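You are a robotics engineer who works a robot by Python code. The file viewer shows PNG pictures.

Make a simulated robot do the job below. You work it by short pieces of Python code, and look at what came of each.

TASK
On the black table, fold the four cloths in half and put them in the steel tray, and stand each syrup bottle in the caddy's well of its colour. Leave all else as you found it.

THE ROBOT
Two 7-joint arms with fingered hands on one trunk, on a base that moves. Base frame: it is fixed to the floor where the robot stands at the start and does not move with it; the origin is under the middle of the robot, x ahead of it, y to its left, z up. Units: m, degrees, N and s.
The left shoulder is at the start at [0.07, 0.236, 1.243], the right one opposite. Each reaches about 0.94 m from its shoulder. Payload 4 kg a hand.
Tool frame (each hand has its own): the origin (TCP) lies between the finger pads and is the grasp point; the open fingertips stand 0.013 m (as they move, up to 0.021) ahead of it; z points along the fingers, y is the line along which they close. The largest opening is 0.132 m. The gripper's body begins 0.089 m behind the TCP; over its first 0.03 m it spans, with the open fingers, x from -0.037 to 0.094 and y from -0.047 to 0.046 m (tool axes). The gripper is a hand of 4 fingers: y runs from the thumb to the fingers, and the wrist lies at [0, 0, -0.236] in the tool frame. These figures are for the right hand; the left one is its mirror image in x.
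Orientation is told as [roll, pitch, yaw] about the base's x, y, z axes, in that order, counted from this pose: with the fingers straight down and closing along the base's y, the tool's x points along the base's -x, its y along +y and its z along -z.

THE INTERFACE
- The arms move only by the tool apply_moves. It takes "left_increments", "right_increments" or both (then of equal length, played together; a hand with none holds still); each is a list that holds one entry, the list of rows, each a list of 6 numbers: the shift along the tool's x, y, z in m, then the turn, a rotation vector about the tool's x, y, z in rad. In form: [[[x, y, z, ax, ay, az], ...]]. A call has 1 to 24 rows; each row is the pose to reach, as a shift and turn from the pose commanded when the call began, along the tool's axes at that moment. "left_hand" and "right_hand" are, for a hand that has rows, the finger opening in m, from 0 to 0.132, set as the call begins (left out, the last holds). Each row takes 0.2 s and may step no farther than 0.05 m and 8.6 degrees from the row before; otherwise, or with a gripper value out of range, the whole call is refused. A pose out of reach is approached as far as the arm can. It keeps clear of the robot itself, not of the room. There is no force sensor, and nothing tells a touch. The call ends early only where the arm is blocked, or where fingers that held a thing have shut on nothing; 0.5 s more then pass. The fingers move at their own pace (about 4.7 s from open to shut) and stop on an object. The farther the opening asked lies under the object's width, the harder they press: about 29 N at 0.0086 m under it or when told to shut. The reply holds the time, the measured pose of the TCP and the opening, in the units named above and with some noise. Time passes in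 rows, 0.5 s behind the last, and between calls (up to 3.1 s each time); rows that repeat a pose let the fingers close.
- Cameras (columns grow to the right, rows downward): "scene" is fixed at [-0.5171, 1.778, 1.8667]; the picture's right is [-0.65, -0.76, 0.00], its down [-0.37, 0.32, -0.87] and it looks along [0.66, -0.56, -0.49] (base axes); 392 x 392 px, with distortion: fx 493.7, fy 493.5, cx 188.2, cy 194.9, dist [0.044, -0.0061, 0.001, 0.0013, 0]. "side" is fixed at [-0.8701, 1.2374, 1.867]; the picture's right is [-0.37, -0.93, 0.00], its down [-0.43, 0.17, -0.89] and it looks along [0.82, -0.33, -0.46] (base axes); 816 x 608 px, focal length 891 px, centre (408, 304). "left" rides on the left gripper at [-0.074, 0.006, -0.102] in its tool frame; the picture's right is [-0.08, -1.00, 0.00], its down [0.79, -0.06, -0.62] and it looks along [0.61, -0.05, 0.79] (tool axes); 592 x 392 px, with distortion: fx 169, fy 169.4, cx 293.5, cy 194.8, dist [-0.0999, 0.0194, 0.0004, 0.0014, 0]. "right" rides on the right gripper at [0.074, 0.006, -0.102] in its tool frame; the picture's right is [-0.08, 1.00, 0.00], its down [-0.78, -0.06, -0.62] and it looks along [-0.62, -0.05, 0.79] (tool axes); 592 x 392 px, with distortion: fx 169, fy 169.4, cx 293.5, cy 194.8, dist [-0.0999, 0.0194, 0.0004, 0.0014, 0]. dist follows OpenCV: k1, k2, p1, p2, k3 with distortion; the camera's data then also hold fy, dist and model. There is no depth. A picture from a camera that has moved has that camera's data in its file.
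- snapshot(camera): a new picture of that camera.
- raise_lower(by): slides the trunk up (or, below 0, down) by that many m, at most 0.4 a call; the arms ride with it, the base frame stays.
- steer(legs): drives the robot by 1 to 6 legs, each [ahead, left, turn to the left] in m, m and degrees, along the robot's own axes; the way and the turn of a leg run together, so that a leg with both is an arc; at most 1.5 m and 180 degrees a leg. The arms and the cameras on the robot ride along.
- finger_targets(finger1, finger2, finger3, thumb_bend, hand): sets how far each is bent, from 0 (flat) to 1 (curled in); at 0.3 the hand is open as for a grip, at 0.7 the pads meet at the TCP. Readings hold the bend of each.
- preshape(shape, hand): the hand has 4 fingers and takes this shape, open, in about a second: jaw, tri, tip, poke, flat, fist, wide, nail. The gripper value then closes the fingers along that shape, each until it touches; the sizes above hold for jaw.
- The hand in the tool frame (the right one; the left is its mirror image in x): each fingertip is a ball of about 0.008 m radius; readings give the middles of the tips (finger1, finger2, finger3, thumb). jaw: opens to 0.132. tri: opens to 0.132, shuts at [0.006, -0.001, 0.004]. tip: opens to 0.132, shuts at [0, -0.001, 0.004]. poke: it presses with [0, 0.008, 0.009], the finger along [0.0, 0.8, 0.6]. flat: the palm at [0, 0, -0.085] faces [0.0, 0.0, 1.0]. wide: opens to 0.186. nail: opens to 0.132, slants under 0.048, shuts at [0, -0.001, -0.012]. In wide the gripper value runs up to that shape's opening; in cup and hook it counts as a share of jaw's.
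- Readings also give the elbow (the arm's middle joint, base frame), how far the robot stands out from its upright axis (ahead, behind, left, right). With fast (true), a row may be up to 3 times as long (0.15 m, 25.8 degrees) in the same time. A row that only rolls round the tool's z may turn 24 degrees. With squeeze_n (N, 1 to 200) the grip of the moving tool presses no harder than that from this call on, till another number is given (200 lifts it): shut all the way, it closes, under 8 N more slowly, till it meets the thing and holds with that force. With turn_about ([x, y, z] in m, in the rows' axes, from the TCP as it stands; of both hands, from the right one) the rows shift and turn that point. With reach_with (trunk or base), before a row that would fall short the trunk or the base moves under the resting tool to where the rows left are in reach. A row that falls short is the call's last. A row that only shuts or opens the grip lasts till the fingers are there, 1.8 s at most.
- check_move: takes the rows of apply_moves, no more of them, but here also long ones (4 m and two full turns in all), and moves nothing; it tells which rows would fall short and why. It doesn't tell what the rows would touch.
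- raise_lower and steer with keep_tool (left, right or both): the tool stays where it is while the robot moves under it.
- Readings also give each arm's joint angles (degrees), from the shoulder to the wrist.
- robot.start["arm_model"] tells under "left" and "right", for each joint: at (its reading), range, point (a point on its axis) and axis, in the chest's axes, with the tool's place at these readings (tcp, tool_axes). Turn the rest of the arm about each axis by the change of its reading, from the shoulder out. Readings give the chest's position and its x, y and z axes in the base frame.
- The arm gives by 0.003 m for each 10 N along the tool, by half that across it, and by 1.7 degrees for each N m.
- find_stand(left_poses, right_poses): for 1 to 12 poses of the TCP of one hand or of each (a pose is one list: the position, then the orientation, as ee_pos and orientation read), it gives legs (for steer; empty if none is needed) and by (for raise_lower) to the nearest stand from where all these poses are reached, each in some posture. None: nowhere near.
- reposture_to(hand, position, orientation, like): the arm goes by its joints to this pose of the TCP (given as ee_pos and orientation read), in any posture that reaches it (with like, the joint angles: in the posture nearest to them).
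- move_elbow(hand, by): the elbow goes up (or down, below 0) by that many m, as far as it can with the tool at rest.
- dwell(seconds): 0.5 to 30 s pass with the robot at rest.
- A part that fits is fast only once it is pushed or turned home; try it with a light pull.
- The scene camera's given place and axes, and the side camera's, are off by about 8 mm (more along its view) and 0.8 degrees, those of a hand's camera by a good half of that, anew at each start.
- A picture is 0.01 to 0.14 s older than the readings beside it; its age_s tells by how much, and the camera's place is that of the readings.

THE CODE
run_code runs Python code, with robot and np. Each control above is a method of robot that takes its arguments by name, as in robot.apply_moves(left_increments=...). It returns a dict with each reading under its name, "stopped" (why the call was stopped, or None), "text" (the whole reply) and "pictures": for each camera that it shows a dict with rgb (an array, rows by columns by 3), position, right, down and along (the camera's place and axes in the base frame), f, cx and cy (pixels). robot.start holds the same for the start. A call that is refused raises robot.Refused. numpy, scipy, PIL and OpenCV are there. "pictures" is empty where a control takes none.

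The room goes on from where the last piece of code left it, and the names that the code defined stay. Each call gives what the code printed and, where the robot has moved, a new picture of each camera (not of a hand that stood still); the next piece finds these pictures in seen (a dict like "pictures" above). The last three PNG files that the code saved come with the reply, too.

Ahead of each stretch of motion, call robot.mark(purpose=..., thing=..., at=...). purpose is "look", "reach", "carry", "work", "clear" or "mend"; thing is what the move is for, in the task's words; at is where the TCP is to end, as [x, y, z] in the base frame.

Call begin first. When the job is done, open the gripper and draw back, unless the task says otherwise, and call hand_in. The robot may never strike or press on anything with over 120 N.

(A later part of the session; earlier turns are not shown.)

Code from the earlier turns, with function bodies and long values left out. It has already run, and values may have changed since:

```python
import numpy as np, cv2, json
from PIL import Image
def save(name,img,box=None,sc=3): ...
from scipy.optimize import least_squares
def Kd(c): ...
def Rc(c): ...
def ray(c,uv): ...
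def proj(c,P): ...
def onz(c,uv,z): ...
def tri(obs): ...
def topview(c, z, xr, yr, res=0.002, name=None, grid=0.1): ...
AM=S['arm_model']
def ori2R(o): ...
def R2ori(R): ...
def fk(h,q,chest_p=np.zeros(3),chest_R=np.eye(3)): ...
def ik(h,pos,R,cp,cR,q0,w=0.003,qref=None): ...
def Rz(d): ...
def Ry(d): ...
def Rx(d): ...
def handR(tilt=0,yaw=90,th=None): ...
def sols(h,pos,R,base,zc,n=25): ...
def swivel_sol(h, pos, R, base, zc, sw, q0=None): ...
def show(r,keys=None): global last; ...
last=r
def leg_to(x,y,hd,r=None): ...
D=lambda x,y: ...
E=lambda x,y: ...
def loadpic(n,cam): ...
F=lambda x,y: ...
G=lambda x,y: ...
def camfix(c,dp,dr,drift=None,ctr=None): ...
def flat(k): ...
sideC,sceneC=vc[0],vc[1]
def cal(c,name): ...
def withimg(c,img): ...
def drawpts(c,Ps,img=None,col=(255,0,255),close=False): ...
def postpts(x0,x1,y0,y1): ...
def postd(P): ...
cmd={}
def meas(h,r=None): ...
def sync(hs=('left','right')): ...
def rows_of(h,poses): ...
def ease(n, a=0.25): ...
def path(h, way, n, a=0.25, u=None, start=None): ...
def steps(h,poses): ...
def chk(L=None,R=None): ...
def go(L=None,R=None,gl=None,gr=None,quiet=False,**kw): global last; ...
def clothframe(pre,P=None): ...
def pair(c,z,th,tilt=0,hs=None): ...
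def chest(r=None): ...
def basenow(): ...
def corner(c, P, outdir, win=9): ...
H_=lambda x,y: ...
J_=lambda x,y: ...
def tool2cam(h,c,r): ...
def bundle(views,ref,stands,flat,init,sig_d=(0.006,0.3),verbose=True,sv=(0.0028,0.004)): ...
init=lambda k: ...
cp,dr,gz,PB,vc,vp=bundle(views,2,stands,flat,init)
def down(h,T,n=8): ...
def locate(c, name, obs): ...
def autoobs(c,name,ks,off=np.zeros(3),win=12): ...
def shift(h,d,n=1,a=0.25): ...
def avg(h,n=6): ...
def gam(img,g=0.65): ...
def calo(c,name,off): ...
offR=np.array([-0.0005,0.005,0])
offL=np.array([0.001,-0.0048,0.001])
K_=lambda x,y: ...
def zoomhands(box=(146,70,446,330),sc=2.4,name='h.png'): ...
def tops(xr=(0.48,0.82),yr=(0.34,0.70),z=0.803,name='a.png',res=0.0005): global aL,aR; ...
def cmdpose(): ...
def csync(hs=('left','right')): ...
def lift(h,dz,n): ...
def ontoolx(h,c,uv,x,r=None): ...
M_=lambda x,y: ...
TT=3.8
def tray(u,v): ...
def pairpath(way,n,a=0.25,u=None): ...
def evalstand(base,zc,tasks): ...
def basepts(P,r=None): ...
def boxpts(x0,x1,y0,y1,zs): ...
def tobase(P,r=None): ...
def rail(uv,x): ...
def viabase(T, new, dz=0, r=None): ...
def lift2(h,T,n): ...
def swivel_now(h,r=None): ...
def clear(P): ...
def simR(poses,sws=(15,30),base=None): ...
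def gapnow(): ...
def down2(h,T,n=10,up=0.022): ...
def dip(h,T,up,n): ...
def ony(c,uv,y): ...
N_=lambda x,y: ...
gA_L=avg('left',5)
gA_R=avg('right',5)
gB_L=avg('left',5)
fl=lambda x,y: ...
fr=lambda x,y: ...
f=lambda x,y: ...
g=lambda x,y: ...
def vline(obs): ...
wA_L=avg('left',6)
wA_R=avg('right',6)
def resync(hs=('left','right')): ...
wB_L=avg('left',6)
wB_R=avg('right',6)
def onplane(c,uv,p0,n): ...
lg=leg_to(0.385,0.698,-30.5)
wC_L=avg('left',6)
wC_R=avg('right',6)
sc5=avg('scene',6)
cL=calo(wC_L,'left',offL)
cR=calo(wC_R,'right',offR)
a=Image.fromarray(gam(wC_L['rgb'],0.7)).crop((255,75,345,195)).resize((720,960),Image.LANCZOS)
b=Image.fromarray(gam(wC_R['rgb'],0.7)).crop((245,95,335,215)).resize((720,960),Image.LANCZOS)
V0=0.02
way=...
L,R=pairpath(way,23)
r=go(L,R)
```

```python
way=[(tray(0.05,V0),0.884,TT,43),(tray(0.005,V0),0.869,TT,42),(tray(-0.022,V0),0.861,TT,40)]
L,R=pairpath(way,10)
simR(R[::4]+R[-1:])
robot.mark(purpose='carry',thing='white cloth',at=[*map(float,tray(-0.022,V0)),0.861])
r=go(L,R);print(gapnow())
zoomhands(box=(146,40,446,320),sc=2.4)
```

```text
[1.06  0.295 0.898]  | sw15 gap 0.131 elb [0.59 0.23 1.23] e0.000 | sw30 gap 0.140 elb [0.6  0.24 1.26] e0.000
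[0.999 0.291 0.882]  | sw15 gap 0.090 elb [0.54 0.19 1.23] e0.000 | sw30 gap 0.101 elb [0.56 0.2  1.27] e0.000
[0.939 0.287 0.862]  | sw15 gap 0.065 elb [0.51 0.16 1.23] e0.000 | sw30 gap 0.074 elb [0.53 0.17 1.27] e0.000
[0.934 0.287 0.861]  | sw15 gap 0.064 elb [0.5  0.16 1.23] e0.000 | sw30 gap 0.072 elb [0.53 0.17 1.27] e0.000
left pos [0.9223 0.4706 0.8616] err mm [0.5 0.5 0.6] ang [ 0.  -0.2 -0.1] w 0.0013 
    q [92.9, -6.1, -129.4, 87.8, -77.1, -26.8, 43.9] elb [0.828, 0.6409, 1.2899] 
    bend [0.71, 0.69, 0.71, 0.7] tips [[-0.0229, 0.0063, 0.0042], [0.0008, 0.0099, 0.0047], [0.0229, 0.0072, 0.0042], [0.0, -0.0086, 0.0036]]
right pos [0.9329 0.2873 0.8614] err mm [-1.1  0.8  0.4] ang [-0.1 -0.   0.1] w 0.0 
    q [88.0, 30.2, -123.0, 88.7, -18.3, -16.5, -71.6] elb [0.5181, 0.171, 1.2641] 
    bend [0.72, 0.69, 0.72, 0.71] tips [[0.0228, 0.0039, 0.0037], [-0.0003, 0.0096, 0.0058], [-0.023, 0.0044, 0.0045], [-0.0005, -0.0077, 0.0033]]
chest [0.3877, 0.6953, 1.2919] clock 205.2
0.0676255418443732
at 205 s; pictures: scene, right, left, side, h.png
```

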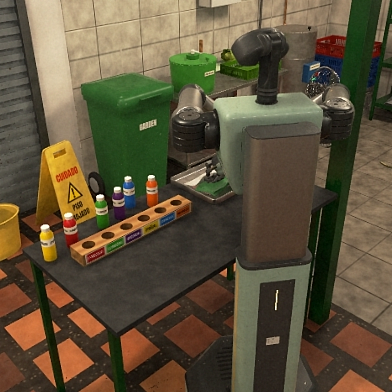

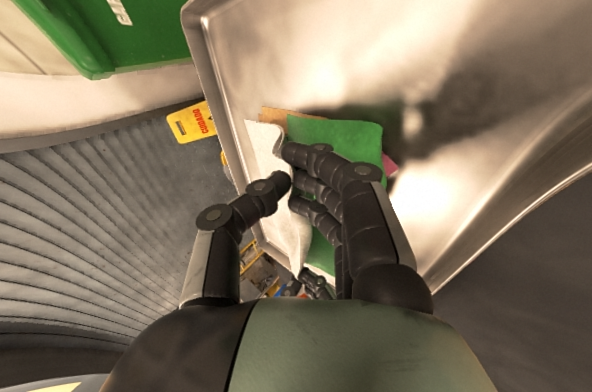

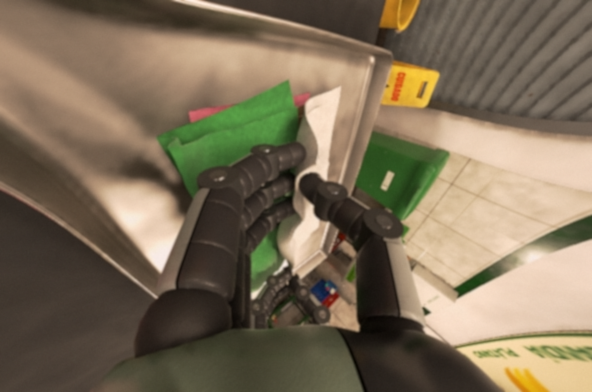

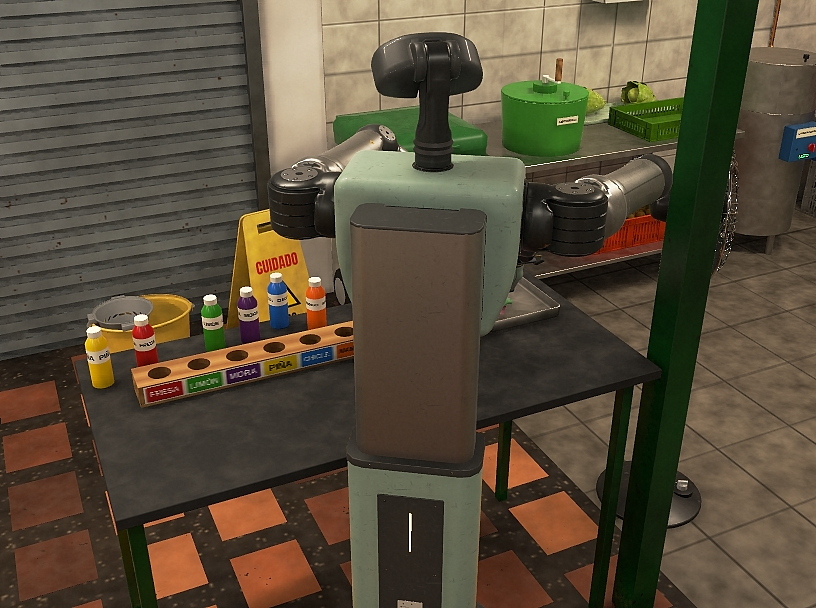

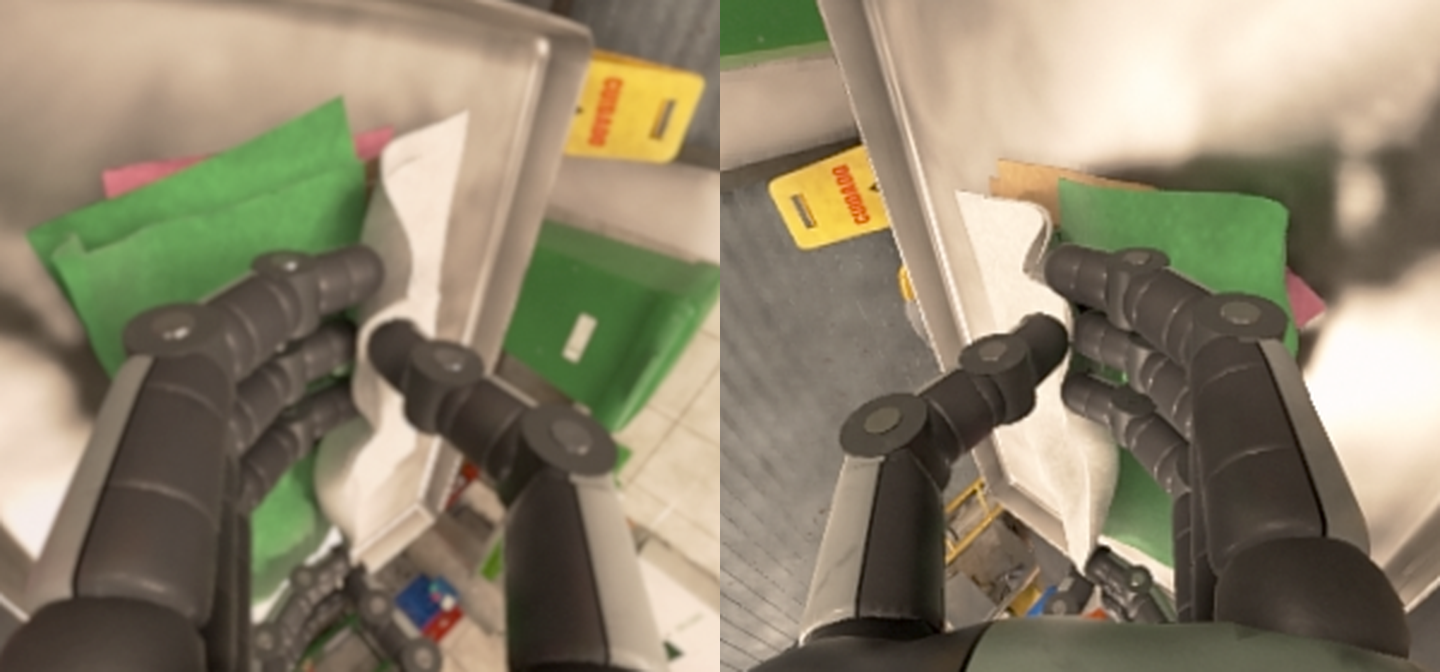

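```python
hold=[cmd['left']]*3,[cmd['right']]*3
L,R=pairpath([(tray(-0.04,V0),0.878,TT,38),(tray(-0.06,V0+0.015),0.945,TT,20)],8)
simR(R[::3]+R[-1:])
robot.mark(purpose='clear',thing='white cloth',at=[*map(float,tray(-0.06,V0+0.015)),0.945])
r=go(hold[0]+L,hold[1]+R,0.04,0.04,squeeze_n=200);print(gapnow())
tops(xr=(0.78,1.14),yr=(0.18,0.58),z=0.815,res=0.0006)
wD_L=avg('left',8);wD_R=avg('right',8)
a=Image.fromarray(gam(wD_L['rgb'],1.3)).crop((240,80,400,270)).resize((800,950),Image.LANCZOS)
b=Image.fromarray(gam(wD_R['rgb'],1.3)).crop((180,60,340,250)).resize((800,950),Image.LANCZOS)
Image.fromarray(np.hstack([np.array(a),np.array(b)])).save('b.png')
```

```text
[0.928 0.286 0.866]  | sw15 gap 0.062 elb [0.5  0.16 1.23] e0.000 | sw30 gap 0.070 elb [0.52 0.17 1.28] e0.000
[0.904 0.287 0.904]  | sw15 gap 0.059 elb [0.51 0.16 1.27] e0.000 | sw30 gap 0.072 elb [0.53 0.17 1.32] e0.000
[0.895 0.297 0.941]  | sw15 gap 0.077 elb [0.53 0.18 1.31] e0.000 | sw30 gap 0.093 elb [0.55 0.19 1.36] e0.000
[0.895 0.299 0.945]  | sw15 gap 0.081 elb [0.54 0.18 1.31] e0.000 | sw30 gap 0.097 elb [0.55 0.2  1.36] e0.000
left pos [0.8828 0.4834 0.9457] err mm [-0.1  0.8  0.7] ang [-0.3 -0.1 -0.2] w 0.0393 
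    q [108.5, 6.2, -122.1, 102.2, -69.2, -4.3, 37.5] elb [0.8579, 0.707, 1.3869] 
    bend [0.58, 0.58, 0.58, 0.58] tips [[-0.0226, 0.028, 0.0052], [0.0005, 0.0284, 0.0065], [0.0223, 0.0281, 0.0047], [-0.0001, -0.0287, 0.0041]]
right pos [0.8941 0.2999 0.946 ] err mm [-1.   0.9  1. ] ang [ 0.1  0.2 -0.2] w 0.0403 
    q [102.5, 24.8, -118.9, 90.5, -49.3, 0.4, -57.1] elb [0.5422, 0.193, 1.3492] 
    bend [0.58, 0.58, 0.58, 0.58] tips [[0.0227, 0.0285, 0.0046], [-0.0001, 0.0268, 0.0058], [-0.0234, 0.028, 0.0057], [0.0003, -0.0291, 0.0033]]
chest [0.3878, 0.6958, 1.2923] clock 208.5
0.08974862313955065
at 209 s; pictures: scene, right, left, side, a.png, b.png
```

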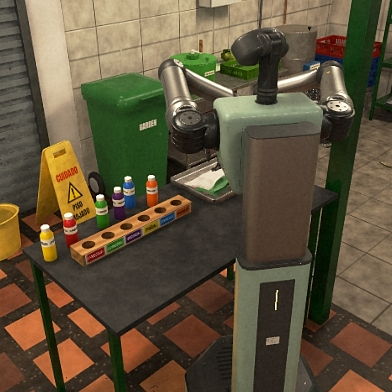

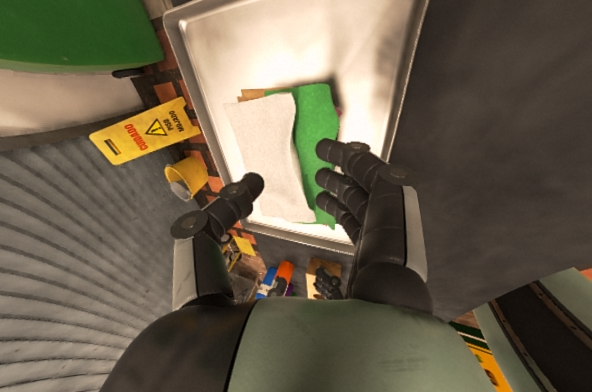

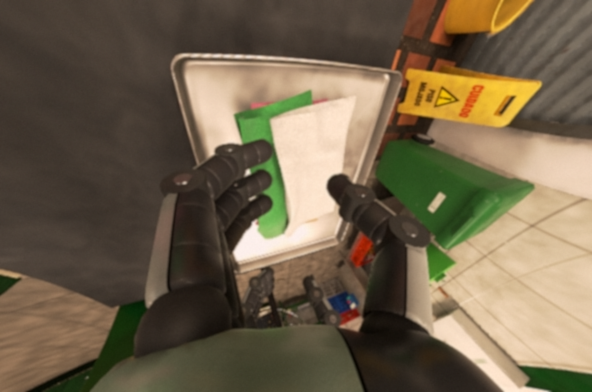

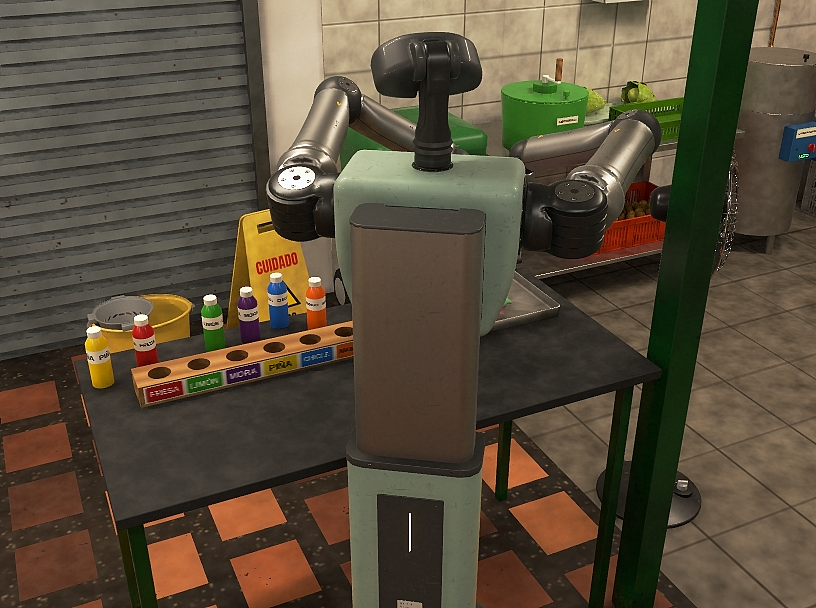

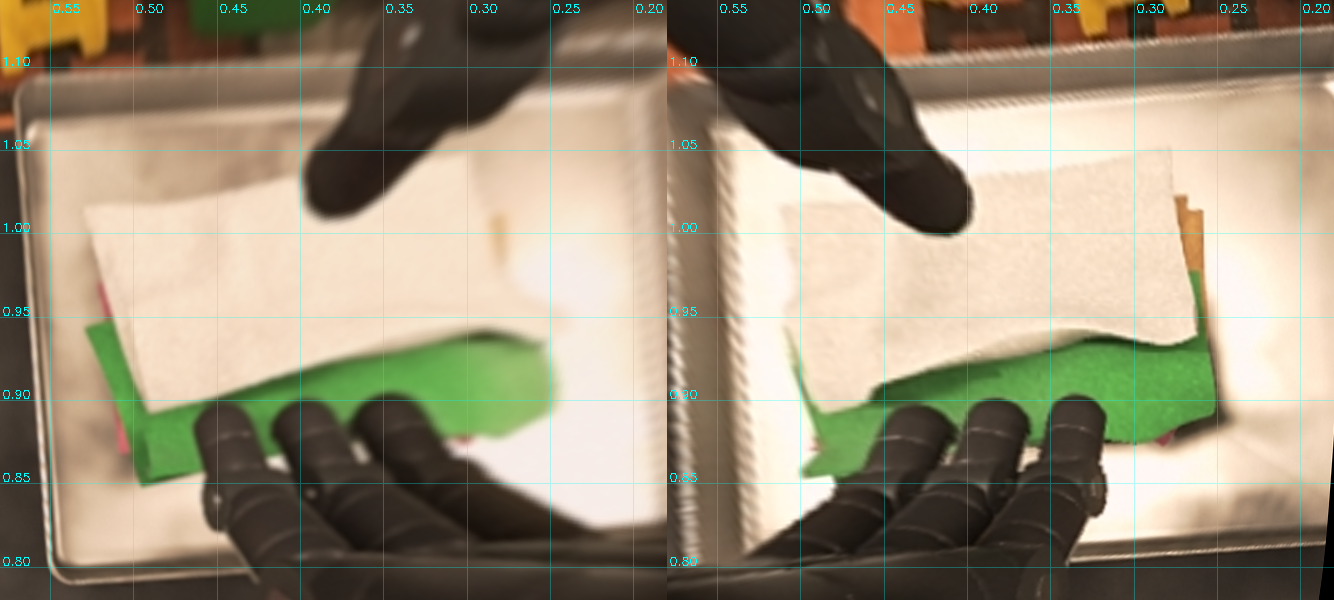

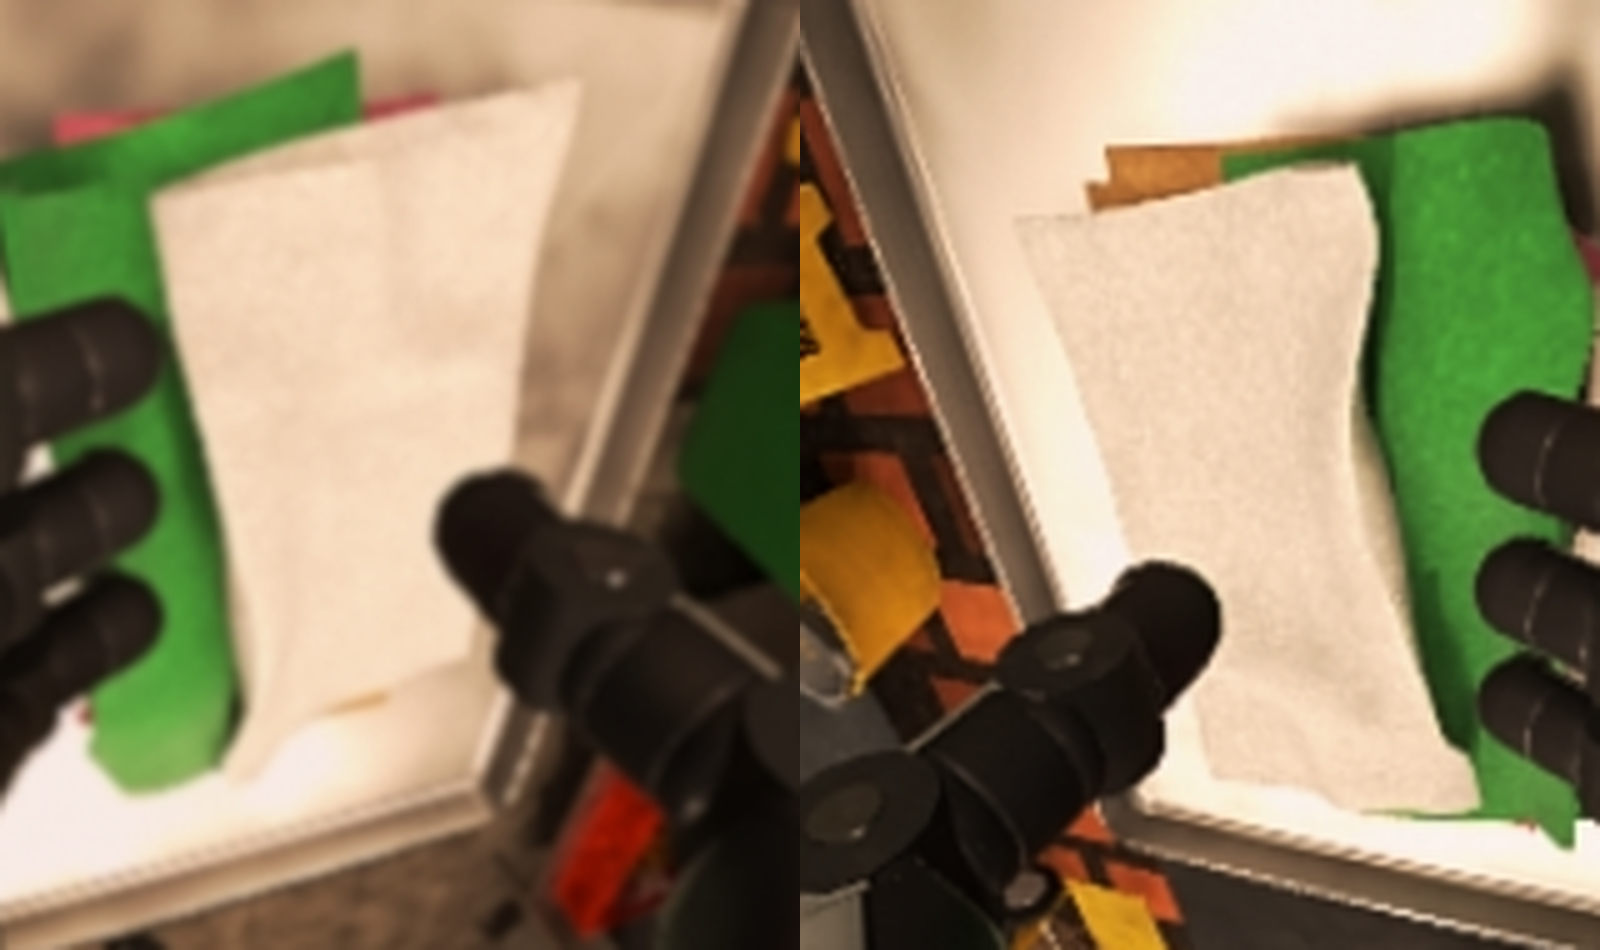

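```python
def avgf(h,n=16):
    ims=[robot.snapshot(camera=h)['pictures'][h] for i in range(n)]
    return np.mean([i['rgb'] for i in ims],0)
fL=avgf('left',20);fR=avgf('right',20)
def enh(f,box,lo,hi,sc):
    g=f.mean(2)[box[1]:box[3],box[0]:box[2]];g=np.clip((g-lo)/(hi-lo),0,1)*255
    return np.array(Image.fromarray(g.astype(np.uint8)).resize((int(g.shape[1]*sc),int(g.shape[0]*sc)),Image.BICUBIC))
print(np.percentile(fL.mean(2)[120:200,290:330],[2,50,98]),np.percentile(fR.mean(2)[110:170,250:285],[2,50,98]))
a=enh(fL,(260,85,370,245),195,240,6);b=enh(fR,(215,80,325,240),190,235,6)
Image.fromarray(np.hstack([a,b])).save('b.png')
cL=calo(wD_L,'left',offL);cR=calo(wD_R,'right',offR)
fl=lambda x,y:(240+x/5-0.5,80+y/5-0.5);fr=lambda x,y:(180+(x-800)/5-0.5,60+y/5-0.5)
for n,a,b in[('FL',(580,80),(1215,778)),('NL',(150,203),(1478,808)),('NR',(228,775),(1358,165)),('FR',(470,660),(1015,217))]:
    P,e=tri([(cL,fl(*a)),(cR,fr(*b))]);print(n,P.round(3),round(e,4))
```

```text
[209.781  224.9833 229.    ] [218.3833 228.3    233.7503]
FL [1.026 0.529 0.801] 0.0003
NL [0.893 0.489 0.814] 0.0003
NR [0.935 0.261 0.824] 0.0002
FR [1.064 0.281 0.801] 0.0
at 209 s; pictures: b.png
```

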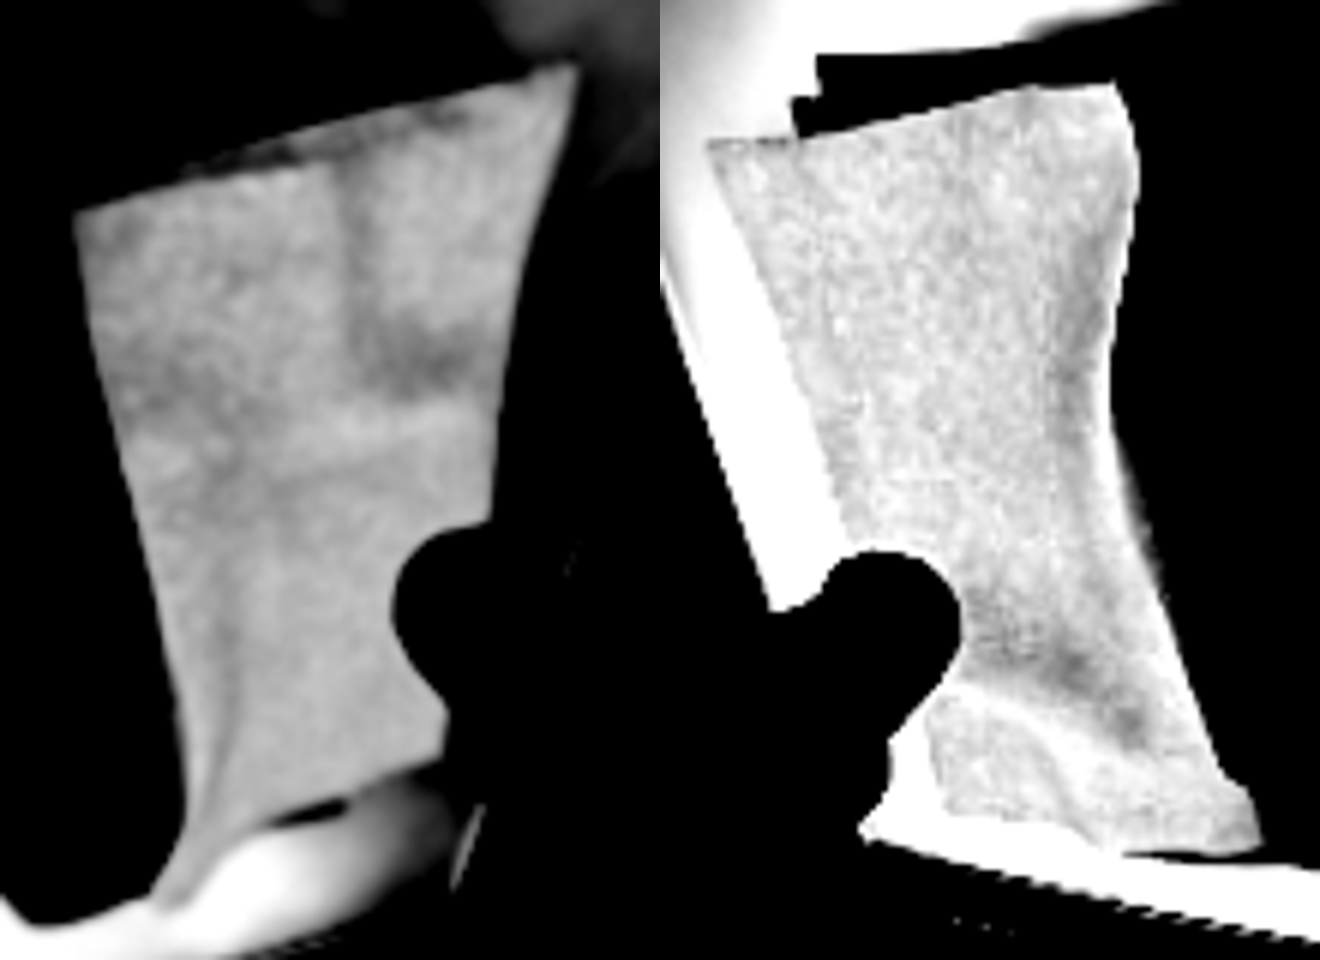

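```python
tasksB={'left':['yellow','red','green','well1','well2','well4'],'right':['orange','blue','purple','well3','well5','well6']}
def evalB(base,zc,th=4,verbose=True):
    worst=99
    for h in tasksB:
        lo,hi=np.array(AM[h]['range']).T
        for k in tasksB[h]:
            s=''
            for z in(0.885,1.0):
                q,P,e=swivel_sol(h,np.r_[PB[k][:2],z],handR(0,90,th),base,zc,20,q0=last[h+'_joint angles'])
                m=min((q-lo).min(),(hi-q).min());worst=min(worst,m-e*1000)
                s+=' | e%.3f m%3.0f %s'%(e,m,q.round())
            if verbose: print(h[0],k.ljust(7),s)
    print(base,zc,'worst',round(worst,1),'leg',np.hypot(base[0]-0.49,base[1]-1.23).round(3))
evalB((0.38,0.86,3),1.29)
for b,zc in[((0.38,0.86,3),1.34),((0.40,0.84,8),1.29),((0.40,0.84,8),1.34),((0.42,0.80,12),1.29),((0.42,0.80,12),1.34),((0.387,0.697,20),1.29)]:
    evalB(b,zc,verbose=False)
```

```text
l yellow   | e0.000 m 16 [  96.   50. -117.   88.  -68.    5.  -51.] | e0.000 m  9 [ 113.   50. -122.   93.  -75.   14.  -48.]
l red      | e0.000 m 16 [  95.   38. -115.   88.  -68.    5.  -39.] | e0.000 m  8 [ 109.   39. -116.   93.  -76.   14.  -37.]
l green    | e0.000 m 14 [  92.   14. -112.   72.  -70.    9.  -30.] | e0.000 m  6 [ 103.   16. -109.   77.  -78.   16.  -28.]
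l well1    | e0.000 m 17 [  98.   46. -119.  111.  -67.   -3.  -26.] | e0.000 m 11 [ 116.   47. -120.  118.  -73.   11.  -21.]
l well2    | e0.000 m 17 [  96.   34. -116.  110.  -67.   -2.  -15.] | e0.000 m 11 [ 111.   36. -113.  116.  -73.   11.  -10.]
l well4    | e0.000 m 17 [  94.    7. -113.   96.  -67.    2.   -1.] | e0.000 m 10 [ 106.   10. -105.  101.  -74.   13.    2.]
r orange   | e0.000 m 15 [  93.   22. -113.   78.  -69.    7.  -34.] | e0.000 m  7 [ 105.   24. -111.   84.  -77.   15.  -32.]
r blue     | e0.000 m 11 [  89.    3. -112.   48.  -73.   13.  -43.] | e0.000 m  2 [ 100.    5. -109.   54.  -82.   18.  -42.]
r purple   | e0.000 m 12 [  90.   -4. -112.   55.  -72.   12.  -31.] | e0.000 m  4 [ 101.   -2. -107.   60.  -80.   18.  -30.]
r well3    | e0.000 m 16 [  93.   -4. -112.   84.  -68.    6.   -2.] | e0.000 m  8 [ 104.   -2. -104.   90.  -76.   15.    0.]
r well5    | e0.000 m 17 [  96.   22. -115.  105.  -67.   -1.   -9.] | e0.000 m 11 [ 109.   25. -109.  111.  -73.   12.   -6.]
r well6    | e0.000 m 17 [  97.   35. -117.  110.  -67.   -2.  -19.] | e0.000 m 11 [ 112.   37. -114.  116.  -73.   11.  -14.]
(0.38, 0.86, 3) 1.29 worst 2.4 leg 0.386
(0.38, 0.86, 3) 1.34 worst 6.6 leg 0.386
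(0.4, 0.84, 8) 1.29 worst 5.0 leg 0.4
(0.4, 0.84, 8) 1.34 worst 8.9 leg 0.4
(0.42, 0.8, 12) 1.29 worst 6.1 leg 0.436
(0.42, 0.8, 12) 1.34 worst 9.8 leg 0.436
(0.387, 0.697, 20) 1.29 worst 0.6 leg 0.543
at 209 s; pictures: none, as the robot has not moved
```

```python
sd6=avg('side',8)
im=Image.fromarray(sd6['rgb']).crop((75,260,365,415)).resize((1450,775),Image.LANCZOS)
from PIL import ImageDraw
d=ImageDraw.Draw(im)
def circ(c,r,z,n=40): return np.array([[c[0]+r*np.cos(t),c[1]+r*np.sin(t),z] for t in np.linspace(0,2*np.pi,n)])
def P2(cam,P):
    return np.array([proj(cam,p) for p in P]).reshape(-1,2)
for k in('yellow','green','orange'):
    for r_,z in((0.021,0.801),(0.021,0.895),(0.012,0.936)):
        uv=(P2(sideC,circ(PB[k],r_,z))+0.5-[75,260])*5
        d.line([tuple(p) for p in uv],fill=(0,255,255),width=1)
for i in range(1,7):
    uv=(P2(sideC,circ(PB['well%d'%i],0.024,0.849))+0.5-[75,260])*5;d.line([tuple(p) for p in uv],fill=(0,255,255),width=1)
im.save('a.png')
save('b.png',gam(wA_R['rgb'],0.8),(0,0,400,260),3.6)
```

```text
at 209 s; pictures: a.png, b.png
```

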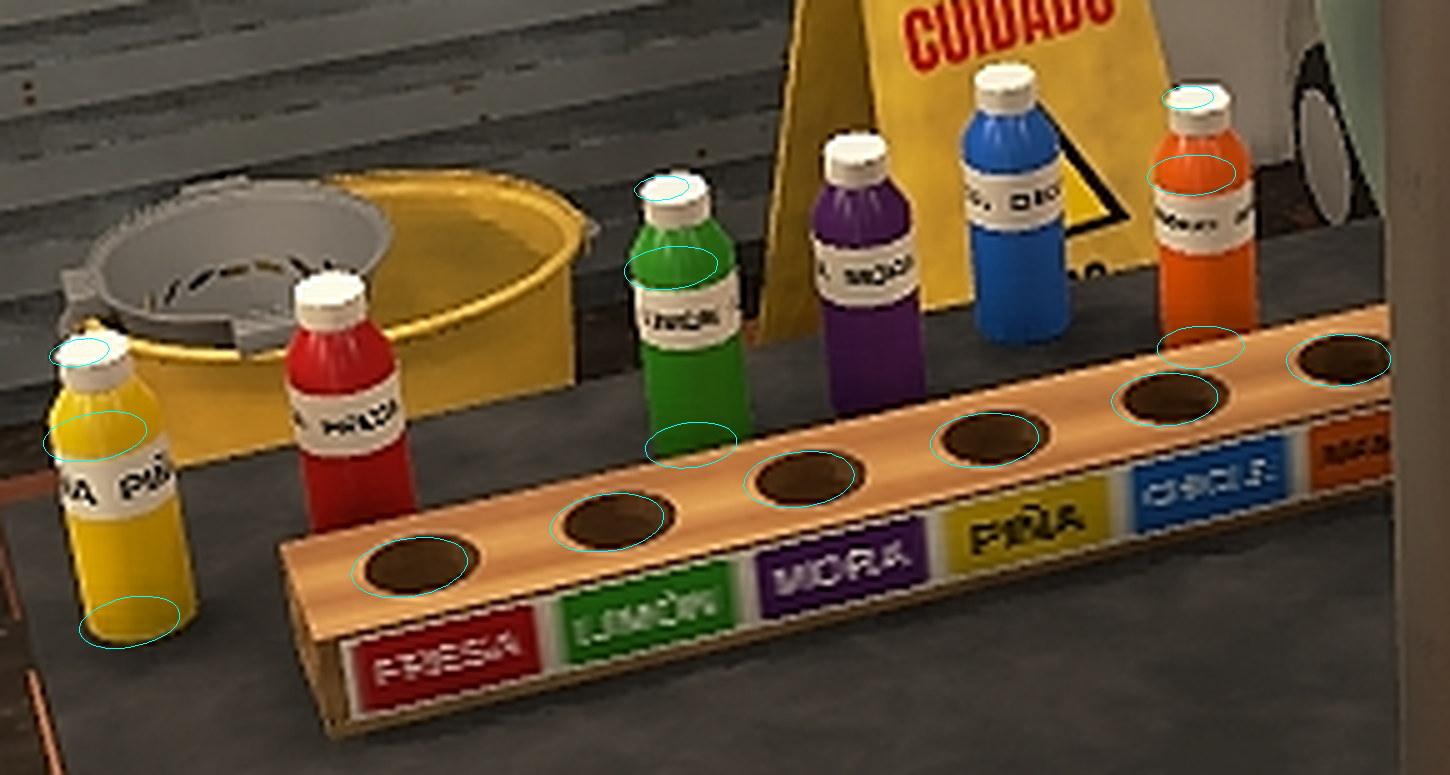

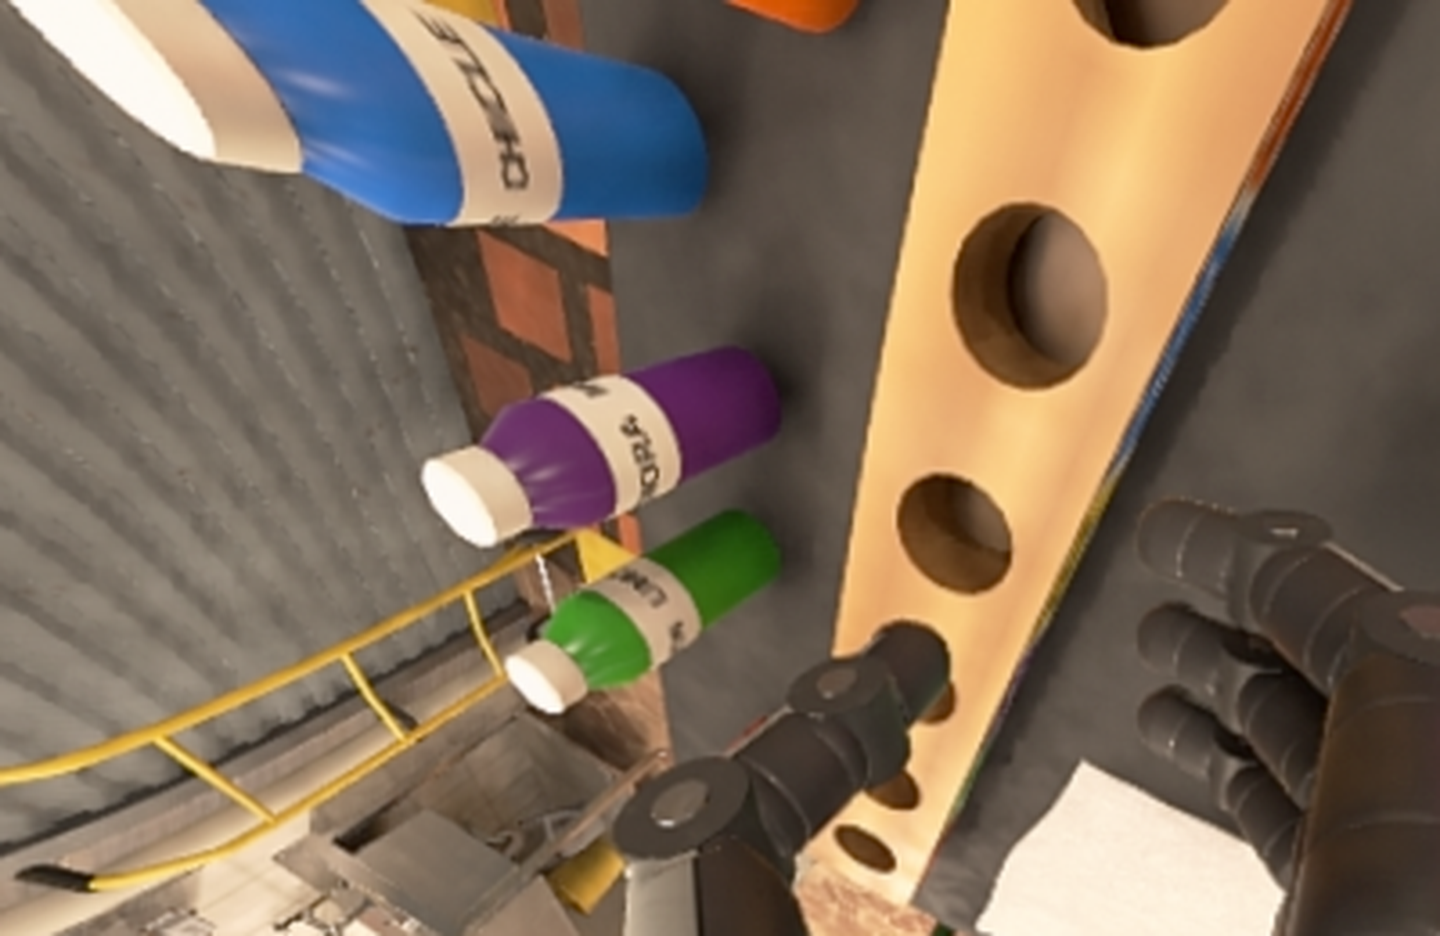

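```python
from scipy.ndimage import map_coordinates, gaussian_filter
def sample(c,P,img=None):
    uv=proj(c,P);im=(c['rgb'] if img is None else img).astype(float)
    return np.stack([map_coordinates(im[...,k],[uv[:,1],uv[:,0]],order=1,mode='nearest') for k in range(3)],1)
def fitwell(c,c0,z=0.849,r0=0.0245,angs=None,rfix=None,it=3,w=0.006):
    c0=np.array(c0[:2],float);r=r0
    angs=np.arange(0,360,8) if angs is None else np.array(angs)
    for _ in range(it):
        pts=[];st=[]
        for a in np.radians(angs):
            rr=np.linspace(r-w,r+w,61);P=np.c_[c0[0]+rr*np.cos(a),c0[1]+rr*np.sin(a),np.full(61,z)]
            g=sample(c,P)[:,0];d=np.gradient(gaussian_filter(g,2));i=np.argmax(d)
            lo=g[max(i-12,0)];hi=g[min(i+12,60)]
            if hi-lo>25 and 3<i<57:
                m=(lo+hi)/2;seg=slice(max(i-12,0),min(i+13,61));j=np.argmin(abs(g[seg]-m))+seg.start
                pts.append(P[j,:2]);st.append(hi-lo)
        pts=np.array(pts)
        f=lambda x:np.linalg.norm(pts-x[:2],axis=1)-(rfix or x[2])
        s=least_squares(f,[*c0,r],loss='soft_l1',f_scale=0.0004);c0=s.x[:2];r=rfix or s.x[2];w=max(w*0.7,0.004)
    return c0.round(4),round(r,4),len(pts),round(float(np.median(abs(s.fun)))*1000,2)
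np.set_printoptions(precision=4,suppress=True)
for nm,c,ws in(('wA_R',calo(wA_R,'right',offR),(4,5)),('gA_R',calo(gA_R,'right',offR),(5,6)),('wB_R',calo(wB_R,'right',offR),(2,3,4)),('gB_L',calo(gB_L,'left',offL),(6,)),('wC_L',calo(wC_L,'left',offL),(6,)),('gA_L',calo(gA_L,'left',offL),(3,4,5)),('wB_L',calo(wB_L,'left',offL),(1,)),('wA_L',calo(wA_L,'left',offL),(1,2))):
    for i in ws: print(nm,i,fitwell(c,PB['well%d'%i],w=0.01,it=4),PB['well%d'%i][:2])
def fitbottle(c,c0,zs=(0.82,0.83,0.84,0.85),r0=0.023):
    # silhouette edges left and right of the axis
    o=np.array(c['position']);out=[]
    for z in zs:
        v=np.array(c0[:2])-o[:2];D=np.linalg.norm(v);v/=D;n=np.array([-v[1],v[0]])
        ss=np.linspace(-0.04,0.04,321);P=np.c_[c0[0]+ss*n[0],c0[1]+ss*n[1],np.full(321,z)]
        g=sample(c,P);sat=(g.max(1)-g.min(1))
        e=[]
        for sg in(-1,1):
            m=(ss*sg>0.012)&(ss*sg<0.036);d=np.linalg.norm(np.gradient(gaussian_filter(g,(3,0)),axis=0),axis=1)*m;e.append(ss[np.argmax(d)])
        a=np.arctan(np.array(e)/D);out.append((z,round(D*np.sin((a[1]-a[0])/2),4),round(float(np.mean(e)),4)))
    return out
cA=calo(wA_R,'right',offR)
for k in('purple','green','blue'): print(k,fitbottle(cA,PB[k],zs=(0.825,0.84,0.86,0.88,0.895,0.9)))
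for k in('yellow','red','green','purple','blue','orange'): print(k,fitbottle(withimg(sideC,sd6['rgb']) if False else {**sideC,'rgb':sd6['rgb']},PB[k],zs=(0.83,0.845,0.86,0.88,0.895)))
```

```text
wA_R 4 (array([0.8484, 0.8726]), np.float64(0.0243), 45, 0.15) [0.8436 0.8762]
wA_R 5 (array([0.8537, 0.7878]), np.float64(0.0244), 45, 0.11) [0.8496 0.7912]
gA_R 5 (array([0.8566, 0.7945]), np.float64(0.0242), 45, 0.28) [0.8496 0.7912]
gA_R 6 (array([0.8623, 0.7094]), np.float64(0.0243), 45, 0.11) [0.8555 0.7066]
wB_R 2 (array([0.8399, 1.0479]), np.float64(0.0242), 45, 0.17) [0.8342 1.0452]
wB_R 3 (array([0.8452, 0.9627]), np.float64(0.0244), 45, 0.11) [0.8401 0.9603]
wB_R 4 (array([0.8503, 0.8776]), np.float64(0.0244), 45, 0.1) [0.8436 0.8762]
gB_L 6 (array([0.8534, 0.7075]), np.float64(0.0238), 45, 0.15) [0.8555 0.7066]
wC_L 6 (array([0.8491, 0.7055]), np.float64(0.0239), 45, 0.13) [0.8555 0.7066]
gA_L 3 (array([0.8346, 0.962 ]), np.float64(0.0234), 45, 0.3) [0.8401 0.9603]
gA_L 4 (array([0.8398, 0.8785]), np.float64(0.023), 45, 0.4) [0.8436 0.8762]
gA_L 5 (array([0.8448, 0.7953]), np.float64(0.0227), 45, 0.41) [0.8496 0.7912]
wB_L 1 (array([0.8201, 1.1263]), np.float64(0.0228), 45, 0.38) [0.8283 1.1297]
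wA_L 1 (array([0.8249, 1.128 ]), np.float64(0.0232), 45, 0.28) [0.8283 1.1297]
wA_L 2 (array([0.8303, 1.0438]), np.float64(0.0231), 45, 0.33) [0.8342 1.0452]
purple [(0.825, np.float64(0.0224), -0.0052), (0.84, np.float64(0.0223), -0.0049), (0.86, np.float64(0.0225), -0.0049), (0.88, np.float64(0.0228), -0.0049), (0.895, np.float64(0.0284), 0.0006), (0.9, np.float64(0.0316), 0.0039)]
green [(0.825, np.float64(0.0221), -0.0044), (0.84, np.float64(0.0223), -0.0041), (0.86, np.float64(0.0231), -0.0044), (0.88, np.float64(0.0232), -0.0035), (0.895, np.float64(0.0221), -0.0029), (0.9, np.float64(0.0226), -0.0036)]
blue [(0.825, np.float64(0.0229), -0.0042), (0.84, np.float64(0.0224), -0.0045), (0.86, np.float64(0.0212), -0.0043), (0.88, np.float64(0.0263), -0.009), (0.895, np.float64(0.0277), -0.0079), (0.9, np.float64(0.0272), -0.0084)]
yellow [(0.83, np.float64(0.0232), -0.006), (0.845, np.float64(0.023), -0.0052), (0.86, np.float64(0.0229), -0.0054), (0.88, np.float64(0.0194), -0.0029), (0.895, np.float64(0.0224), -0.0044)]
red [(0.83, np.float64(0.0226), -0.0064), (0.845, np.float64(0.0226), -0.0061), (0.86, np.float64(0.0214), -0.0049), (0.88, np.float64(0.0225), -0.0063), (0.895, np.float64(0.0222), -0.006)]
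green [(0.83, np.float64(0.0216), -0.0059), (0.845, np.float64(0.0225), -0.0055), (0.86, np.float64(0.0226), -0.0054), (0.88, np.float64(0.0236), -0.0059), (0.895, np.float64(0.0236), -0.0054)]
purple [(0.83, np.float64(0.0221), -0.0051), (0.845, np.float64(0.0234), -0.0076), (0.86, np.float64(0.0211), -0.0061), (0.88, np.float64(0.023), -0.0057), (0.895, np.float64(0.031), 0.0032)]
blue [(0.83, np.float64(0.0219), -0.0061), (0.845, np.float64(0.0229), -0.0059), (0.86, np.float64(0.0217), -0.008), (0.88, np.float64(0.0222), -0.006), (0.895, np.float64(0.0259), -0.0099)]
orange [(0.83, np.float64(0.023), -0.0047), (0.845, np.float64(0.0227), -0.0052), (0.86, np.float64(0.0226), -0.0059), (0.88, np.float64(0.031), 0.0035), (0.895, np.float64(0.0234), -0.0061)]
at 209 s; pictures: none, as the robot has not moved
```

```python
NB=(0.41,0.82,8)
RB=handR(0,90,4)
BP={k:PB[k][:2].copy() for k in('yellow','red','green','purple','blue','orange')}
WP={i:PB['well%d'%i][:2].copy() for i in range(1,7)}
TL=viabase((np.r_[BP['yellow']+[-0.01,0],0.99],RB),NB);TR=viabase((np.r_[BP['orange']+[0,0],0.99],RB),NB)
print(TL[0],TR[0],R2ori(TL[1]))
pl=cmd['left'][0]
L=path('left',[(np.array([0.93,0.60,0.99]),handR(12,90,-10)),TL],14);R=path('right',[TR],14)
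chk(L,R);simR(R[::3]+R[-1:])
# sweep of the right elbow and the hands during the drive
x0,y0,h0=last['robot x, y, heading']
lg=leg_to(*NB);print(lg)
q,P,e=swivel_sol('right',TR[0],TR[1],(x0,y0,h0),1.292,22,q0=last['right_joint angles'])
def along(lg,s):
    th=np.radians(lg[2])*s;V=np.array([[np.sin(th)/th,-(1-np.cos(th))/th],[(1-np.cos(th))/th,np.sin(th)/th]]) if abs(th)>1e-6 else np.eye(2)
    d=Rz(h0)[:2,:2]@V@(np.array(lg[:2])*s);return x0+d[0],y0+d[1],h0+lg[2]*s
for s in(0,0.25,0.5,0.75,1):
    b=along(lg,s);Z=Rz(b[2]-h0);mv=lambda p:Z@(p-[x0,y0,0])+[b[0],b[1],0]
    print(np.round(b,3),'gap',round(postd(np.array([mv(p) for p in P])),3),mv(TL[0]),mv(TR[0]))
```

```text
[1.032 0.731 0.99 ] [0.7811 0.2866 0.99  ] [ 0.   0.  55.9]
left 14 (np.float64(0.0274), np.float64(4.31))
right 14 (np.float64(0.0109), np.float64(3.78))
every row is in reach
left fingertips at the last pose, as now bent (base frame): [[1.022, 0.766, 0.985], [1.009, 0.747, 0.984], [0.996, 0.728, 0.985], [1.056, 0.715, 0.986]]
right fingertips at the last pose, as now bent (base frame): [[0.744, 0.284, 0.985], [0.758, 0.303, 0.985], [0.77, 0.322, 0.985], [0.805, 0.271, 0.987]]
[0.892 0.299 0.946]  | sw15 gap 0.081 elb [0.54 0.18 1.31] e0.000 | sw30 gap 0.097 elb [0.55 0.2  1.36] e0.000
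[0.868 0.296 0.956]  | sw15 gap 0.080 elb [0.54 0.18 1.32] e0.000 | sw30 gap 0.097 elb [0.55 0.2  1.37] e0.000
[0.838 0.293 0.968]  | sw15 gap 0.079 elb [0.53 0.18 1.34] e0.000 | sw30 gap 0.097 elb [0.54 0.2  1.39] e0.000
[0.808 0.29  0.979]  | sw15 gap 0.078 elb [0.53 0.18 1.35] e0.000 | sw30 gap 0.096 elb [0.53 0.2  1.4 ] e0.000
[0.784 0.287 0.989]  | sw15 gap 0.076 elb [0.52 0.18 1.35] e0.000 | sw30 gap 0.094 elb [0.53 0.19 1.4 ] e0.000
[0.781 0.287 0.99 ]  | sw15 gap 0.076 elb [0.52 0.18 1.35] e0.000 | sw30 gap 0.094 elb [0.53 0.19 1.4 ] e0.000
[-0.0007200312158390863, 0.12752198819890254, 38.1]
[  0.387   0.697 -30.1  ] gap 0.144 [1.032 0.731 0.99 ] [0.7811 0.2866 0.99  ]
[  0.4     0.726 -20.575] gap 0.203 [1.031  0.8661 0.99  ] [0.857  0.3864 0.99  ]
[  0.409   0.757 -11.05 ] gap 0.295 [1.0076 0.9993 0.99  ] [0.9154 0.4974 0.99  ]
[ 0.412  0.788 -1.525] gap 0.403 [0.9624 1.1267 0.99  ] [0.9546 0.6165 0.99  ]
[0.41 0.82 8.  ] gap 0.503 [0.8969 1.2449 0.99  ] [0.9736 0.7404 0.99  ]
at 209 s; pictures: scene, side
```

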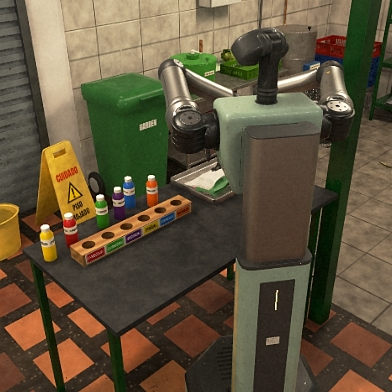

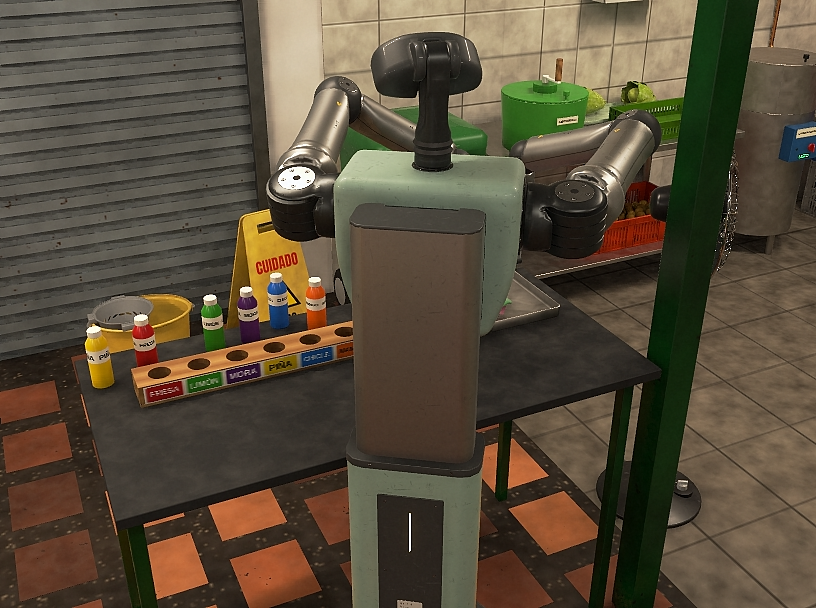

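```python
robot.mark(purpose='reach',thing='yellow and orange syrup bottles',at=[0.897,1.245,0.99])
r=go(L,R,0.078,0.078,quiet=True)
print(r['left_ee_pos'],r['right_ee_pos'],r['left_joint angles'])
if not r.get('stopped') and np.linalg.norm(meas('left')[0]-TL[0])<0.01:
    lg=leg_to(*NB);r=robot.steer(legs=[lg]);show(r);sync()
b1_L=avg('left',8);b1_R=avg('right',8)
```

```text
[1.0319, 0.7315, 0.9898] [0.7803, 0.2874, 0.9899] [118.1, 49.4, -130.3, 97.2, -69.3, 15.2, -49.5]
clock 215.1
left_ee_pos [0.9018, 1.2417, 0.9899]
left_orientation [-0.2, 0.2, 93.3]
left_grip_width 0.0771
left_joint angles [118.1, 49.4, -130.3, 97.2, -69.3, 15.2, -49.5]
left_elbow [0.6401, 1.3371, 1.3899]
right_ee_pos [0.9723, 0.7358, 0.9903]
right_orientation [-0.1, 0.0, 93.4]
right_grip_width 0.0766
right_joint angles [109.9, 27.7, -117.4, 97.3, -69.9, 14.9, -18.2]
right_elbow [0.8262, 0.4979, 1.388]
robot x, y, heading [0.408, 0.8182, 7.0]
chest position [0.4116, 0.8232, 1.2924]
at 215 s; pictures: scene, right, left, side
```

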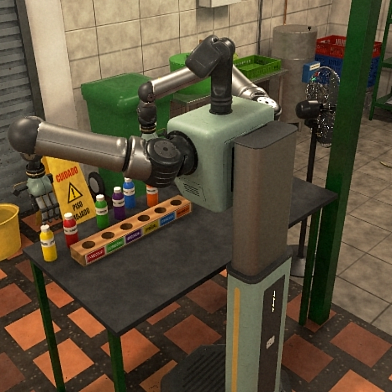

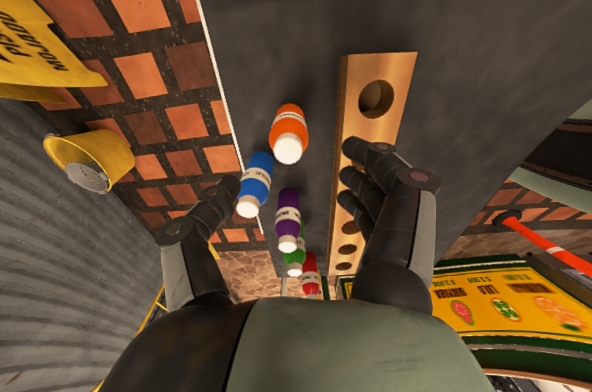

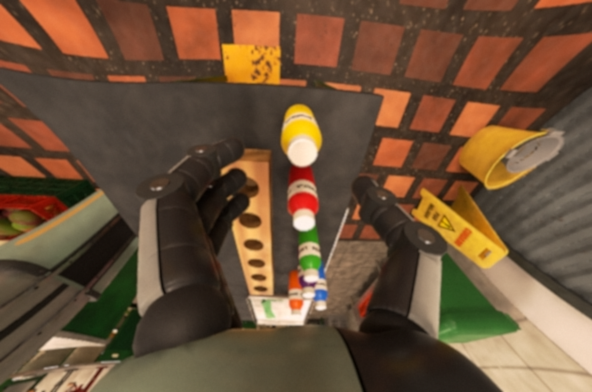

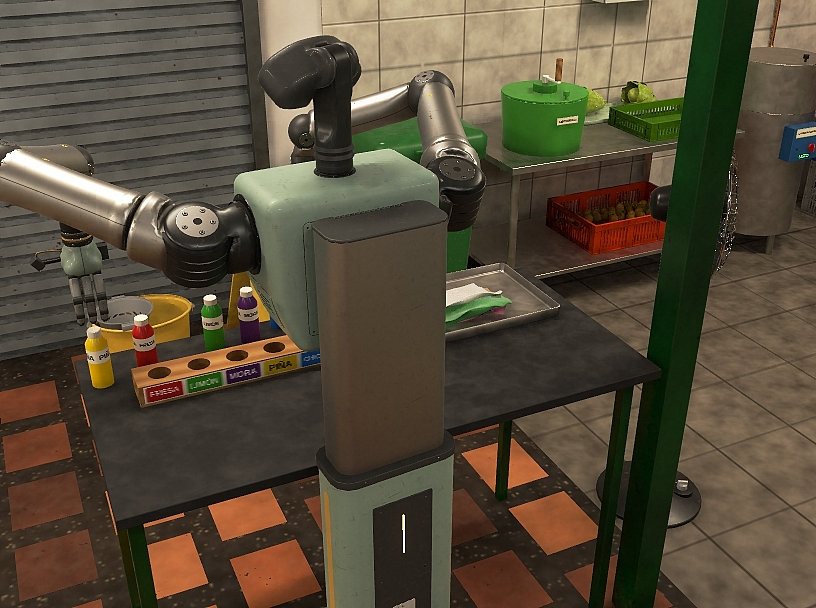

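```python
print(cp)
def bottle_curves(cam,c0,zb=0.80,ax=None):
    ax=np.array([0,0,1.]) if ax is None else ax
    out=[]
    for r_,h_ in((0.0225,0.002),(0.0225,0.062),(0.0225,0.088),(0.0225,0.10),(0.0145,0.122),(0.0145,0.136)):
        c=np.r_[c0[:2],zb]+ax*h_;out.append(circ(c,r_,c[2]))
    return out
def overlay(cam,curves,box,sc,img=None,col=(0,255,255)):
    im=Image.fromarray(gam(cam['rgb'] if img is None else img,0.8)).crop(box);im=im.resize((int(im.width*sc),int(im.height*sc)),Image.LANCZOS);d=ImageDraw.Draw(im)
    for C in curves:
        uv=(proj(cam,C)+0.5-box[:2])*sc
        if len(uv)==1: d.ellipse([*(uv[0]-3),*(uv[0]+3)],outline=(255,0,255))
        else: d.line([tuple(p) for p in uv],fill=col,width=1)
    return np.array(im)
def tipsW(h,r=None):
    r=r or last;p,R=meas(h,r);return p+np.array(r[h+'_fingertips'])@R.T
cL=cal(b1_L,'left');cR=cal(b1_R,'right')
a=overlay(cL,bottle_curves(cL,BP['yellow'])+[t[None] for t in tipsW('left')]+[circ(WP[i],0.0243,0.849) for i in WP],(200,85,400,255),4.5)
b=overlay(cR,bottle_curves(cR,BP['orange'])+[t[None] for t in tipsW('right')]+[circ(WP[i],0.0243,0.849) for i in WP],(200,70,400,240),4.5)
Image.fromarray(np.hstack([a,b])).save('a.png')
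```

```text
{'side': array([ 0.0025, -0.0028,  0.0062,  0.0055,  0.002 ,  0.0029]), 'scene': array([ 0.0011, -0.0069, -0.012 ,  0.0024,  0.0104, -0.0062]), 'left': array([-0.0021,  0.0026,  0.0044,  0.0037,  0.0087, -0.0034]), 'right': array([ 0.0038,  0.0045, -0.0021,  0.0055, -0.0047, -0.0006])}
at 215 s; pictures: a.png
```

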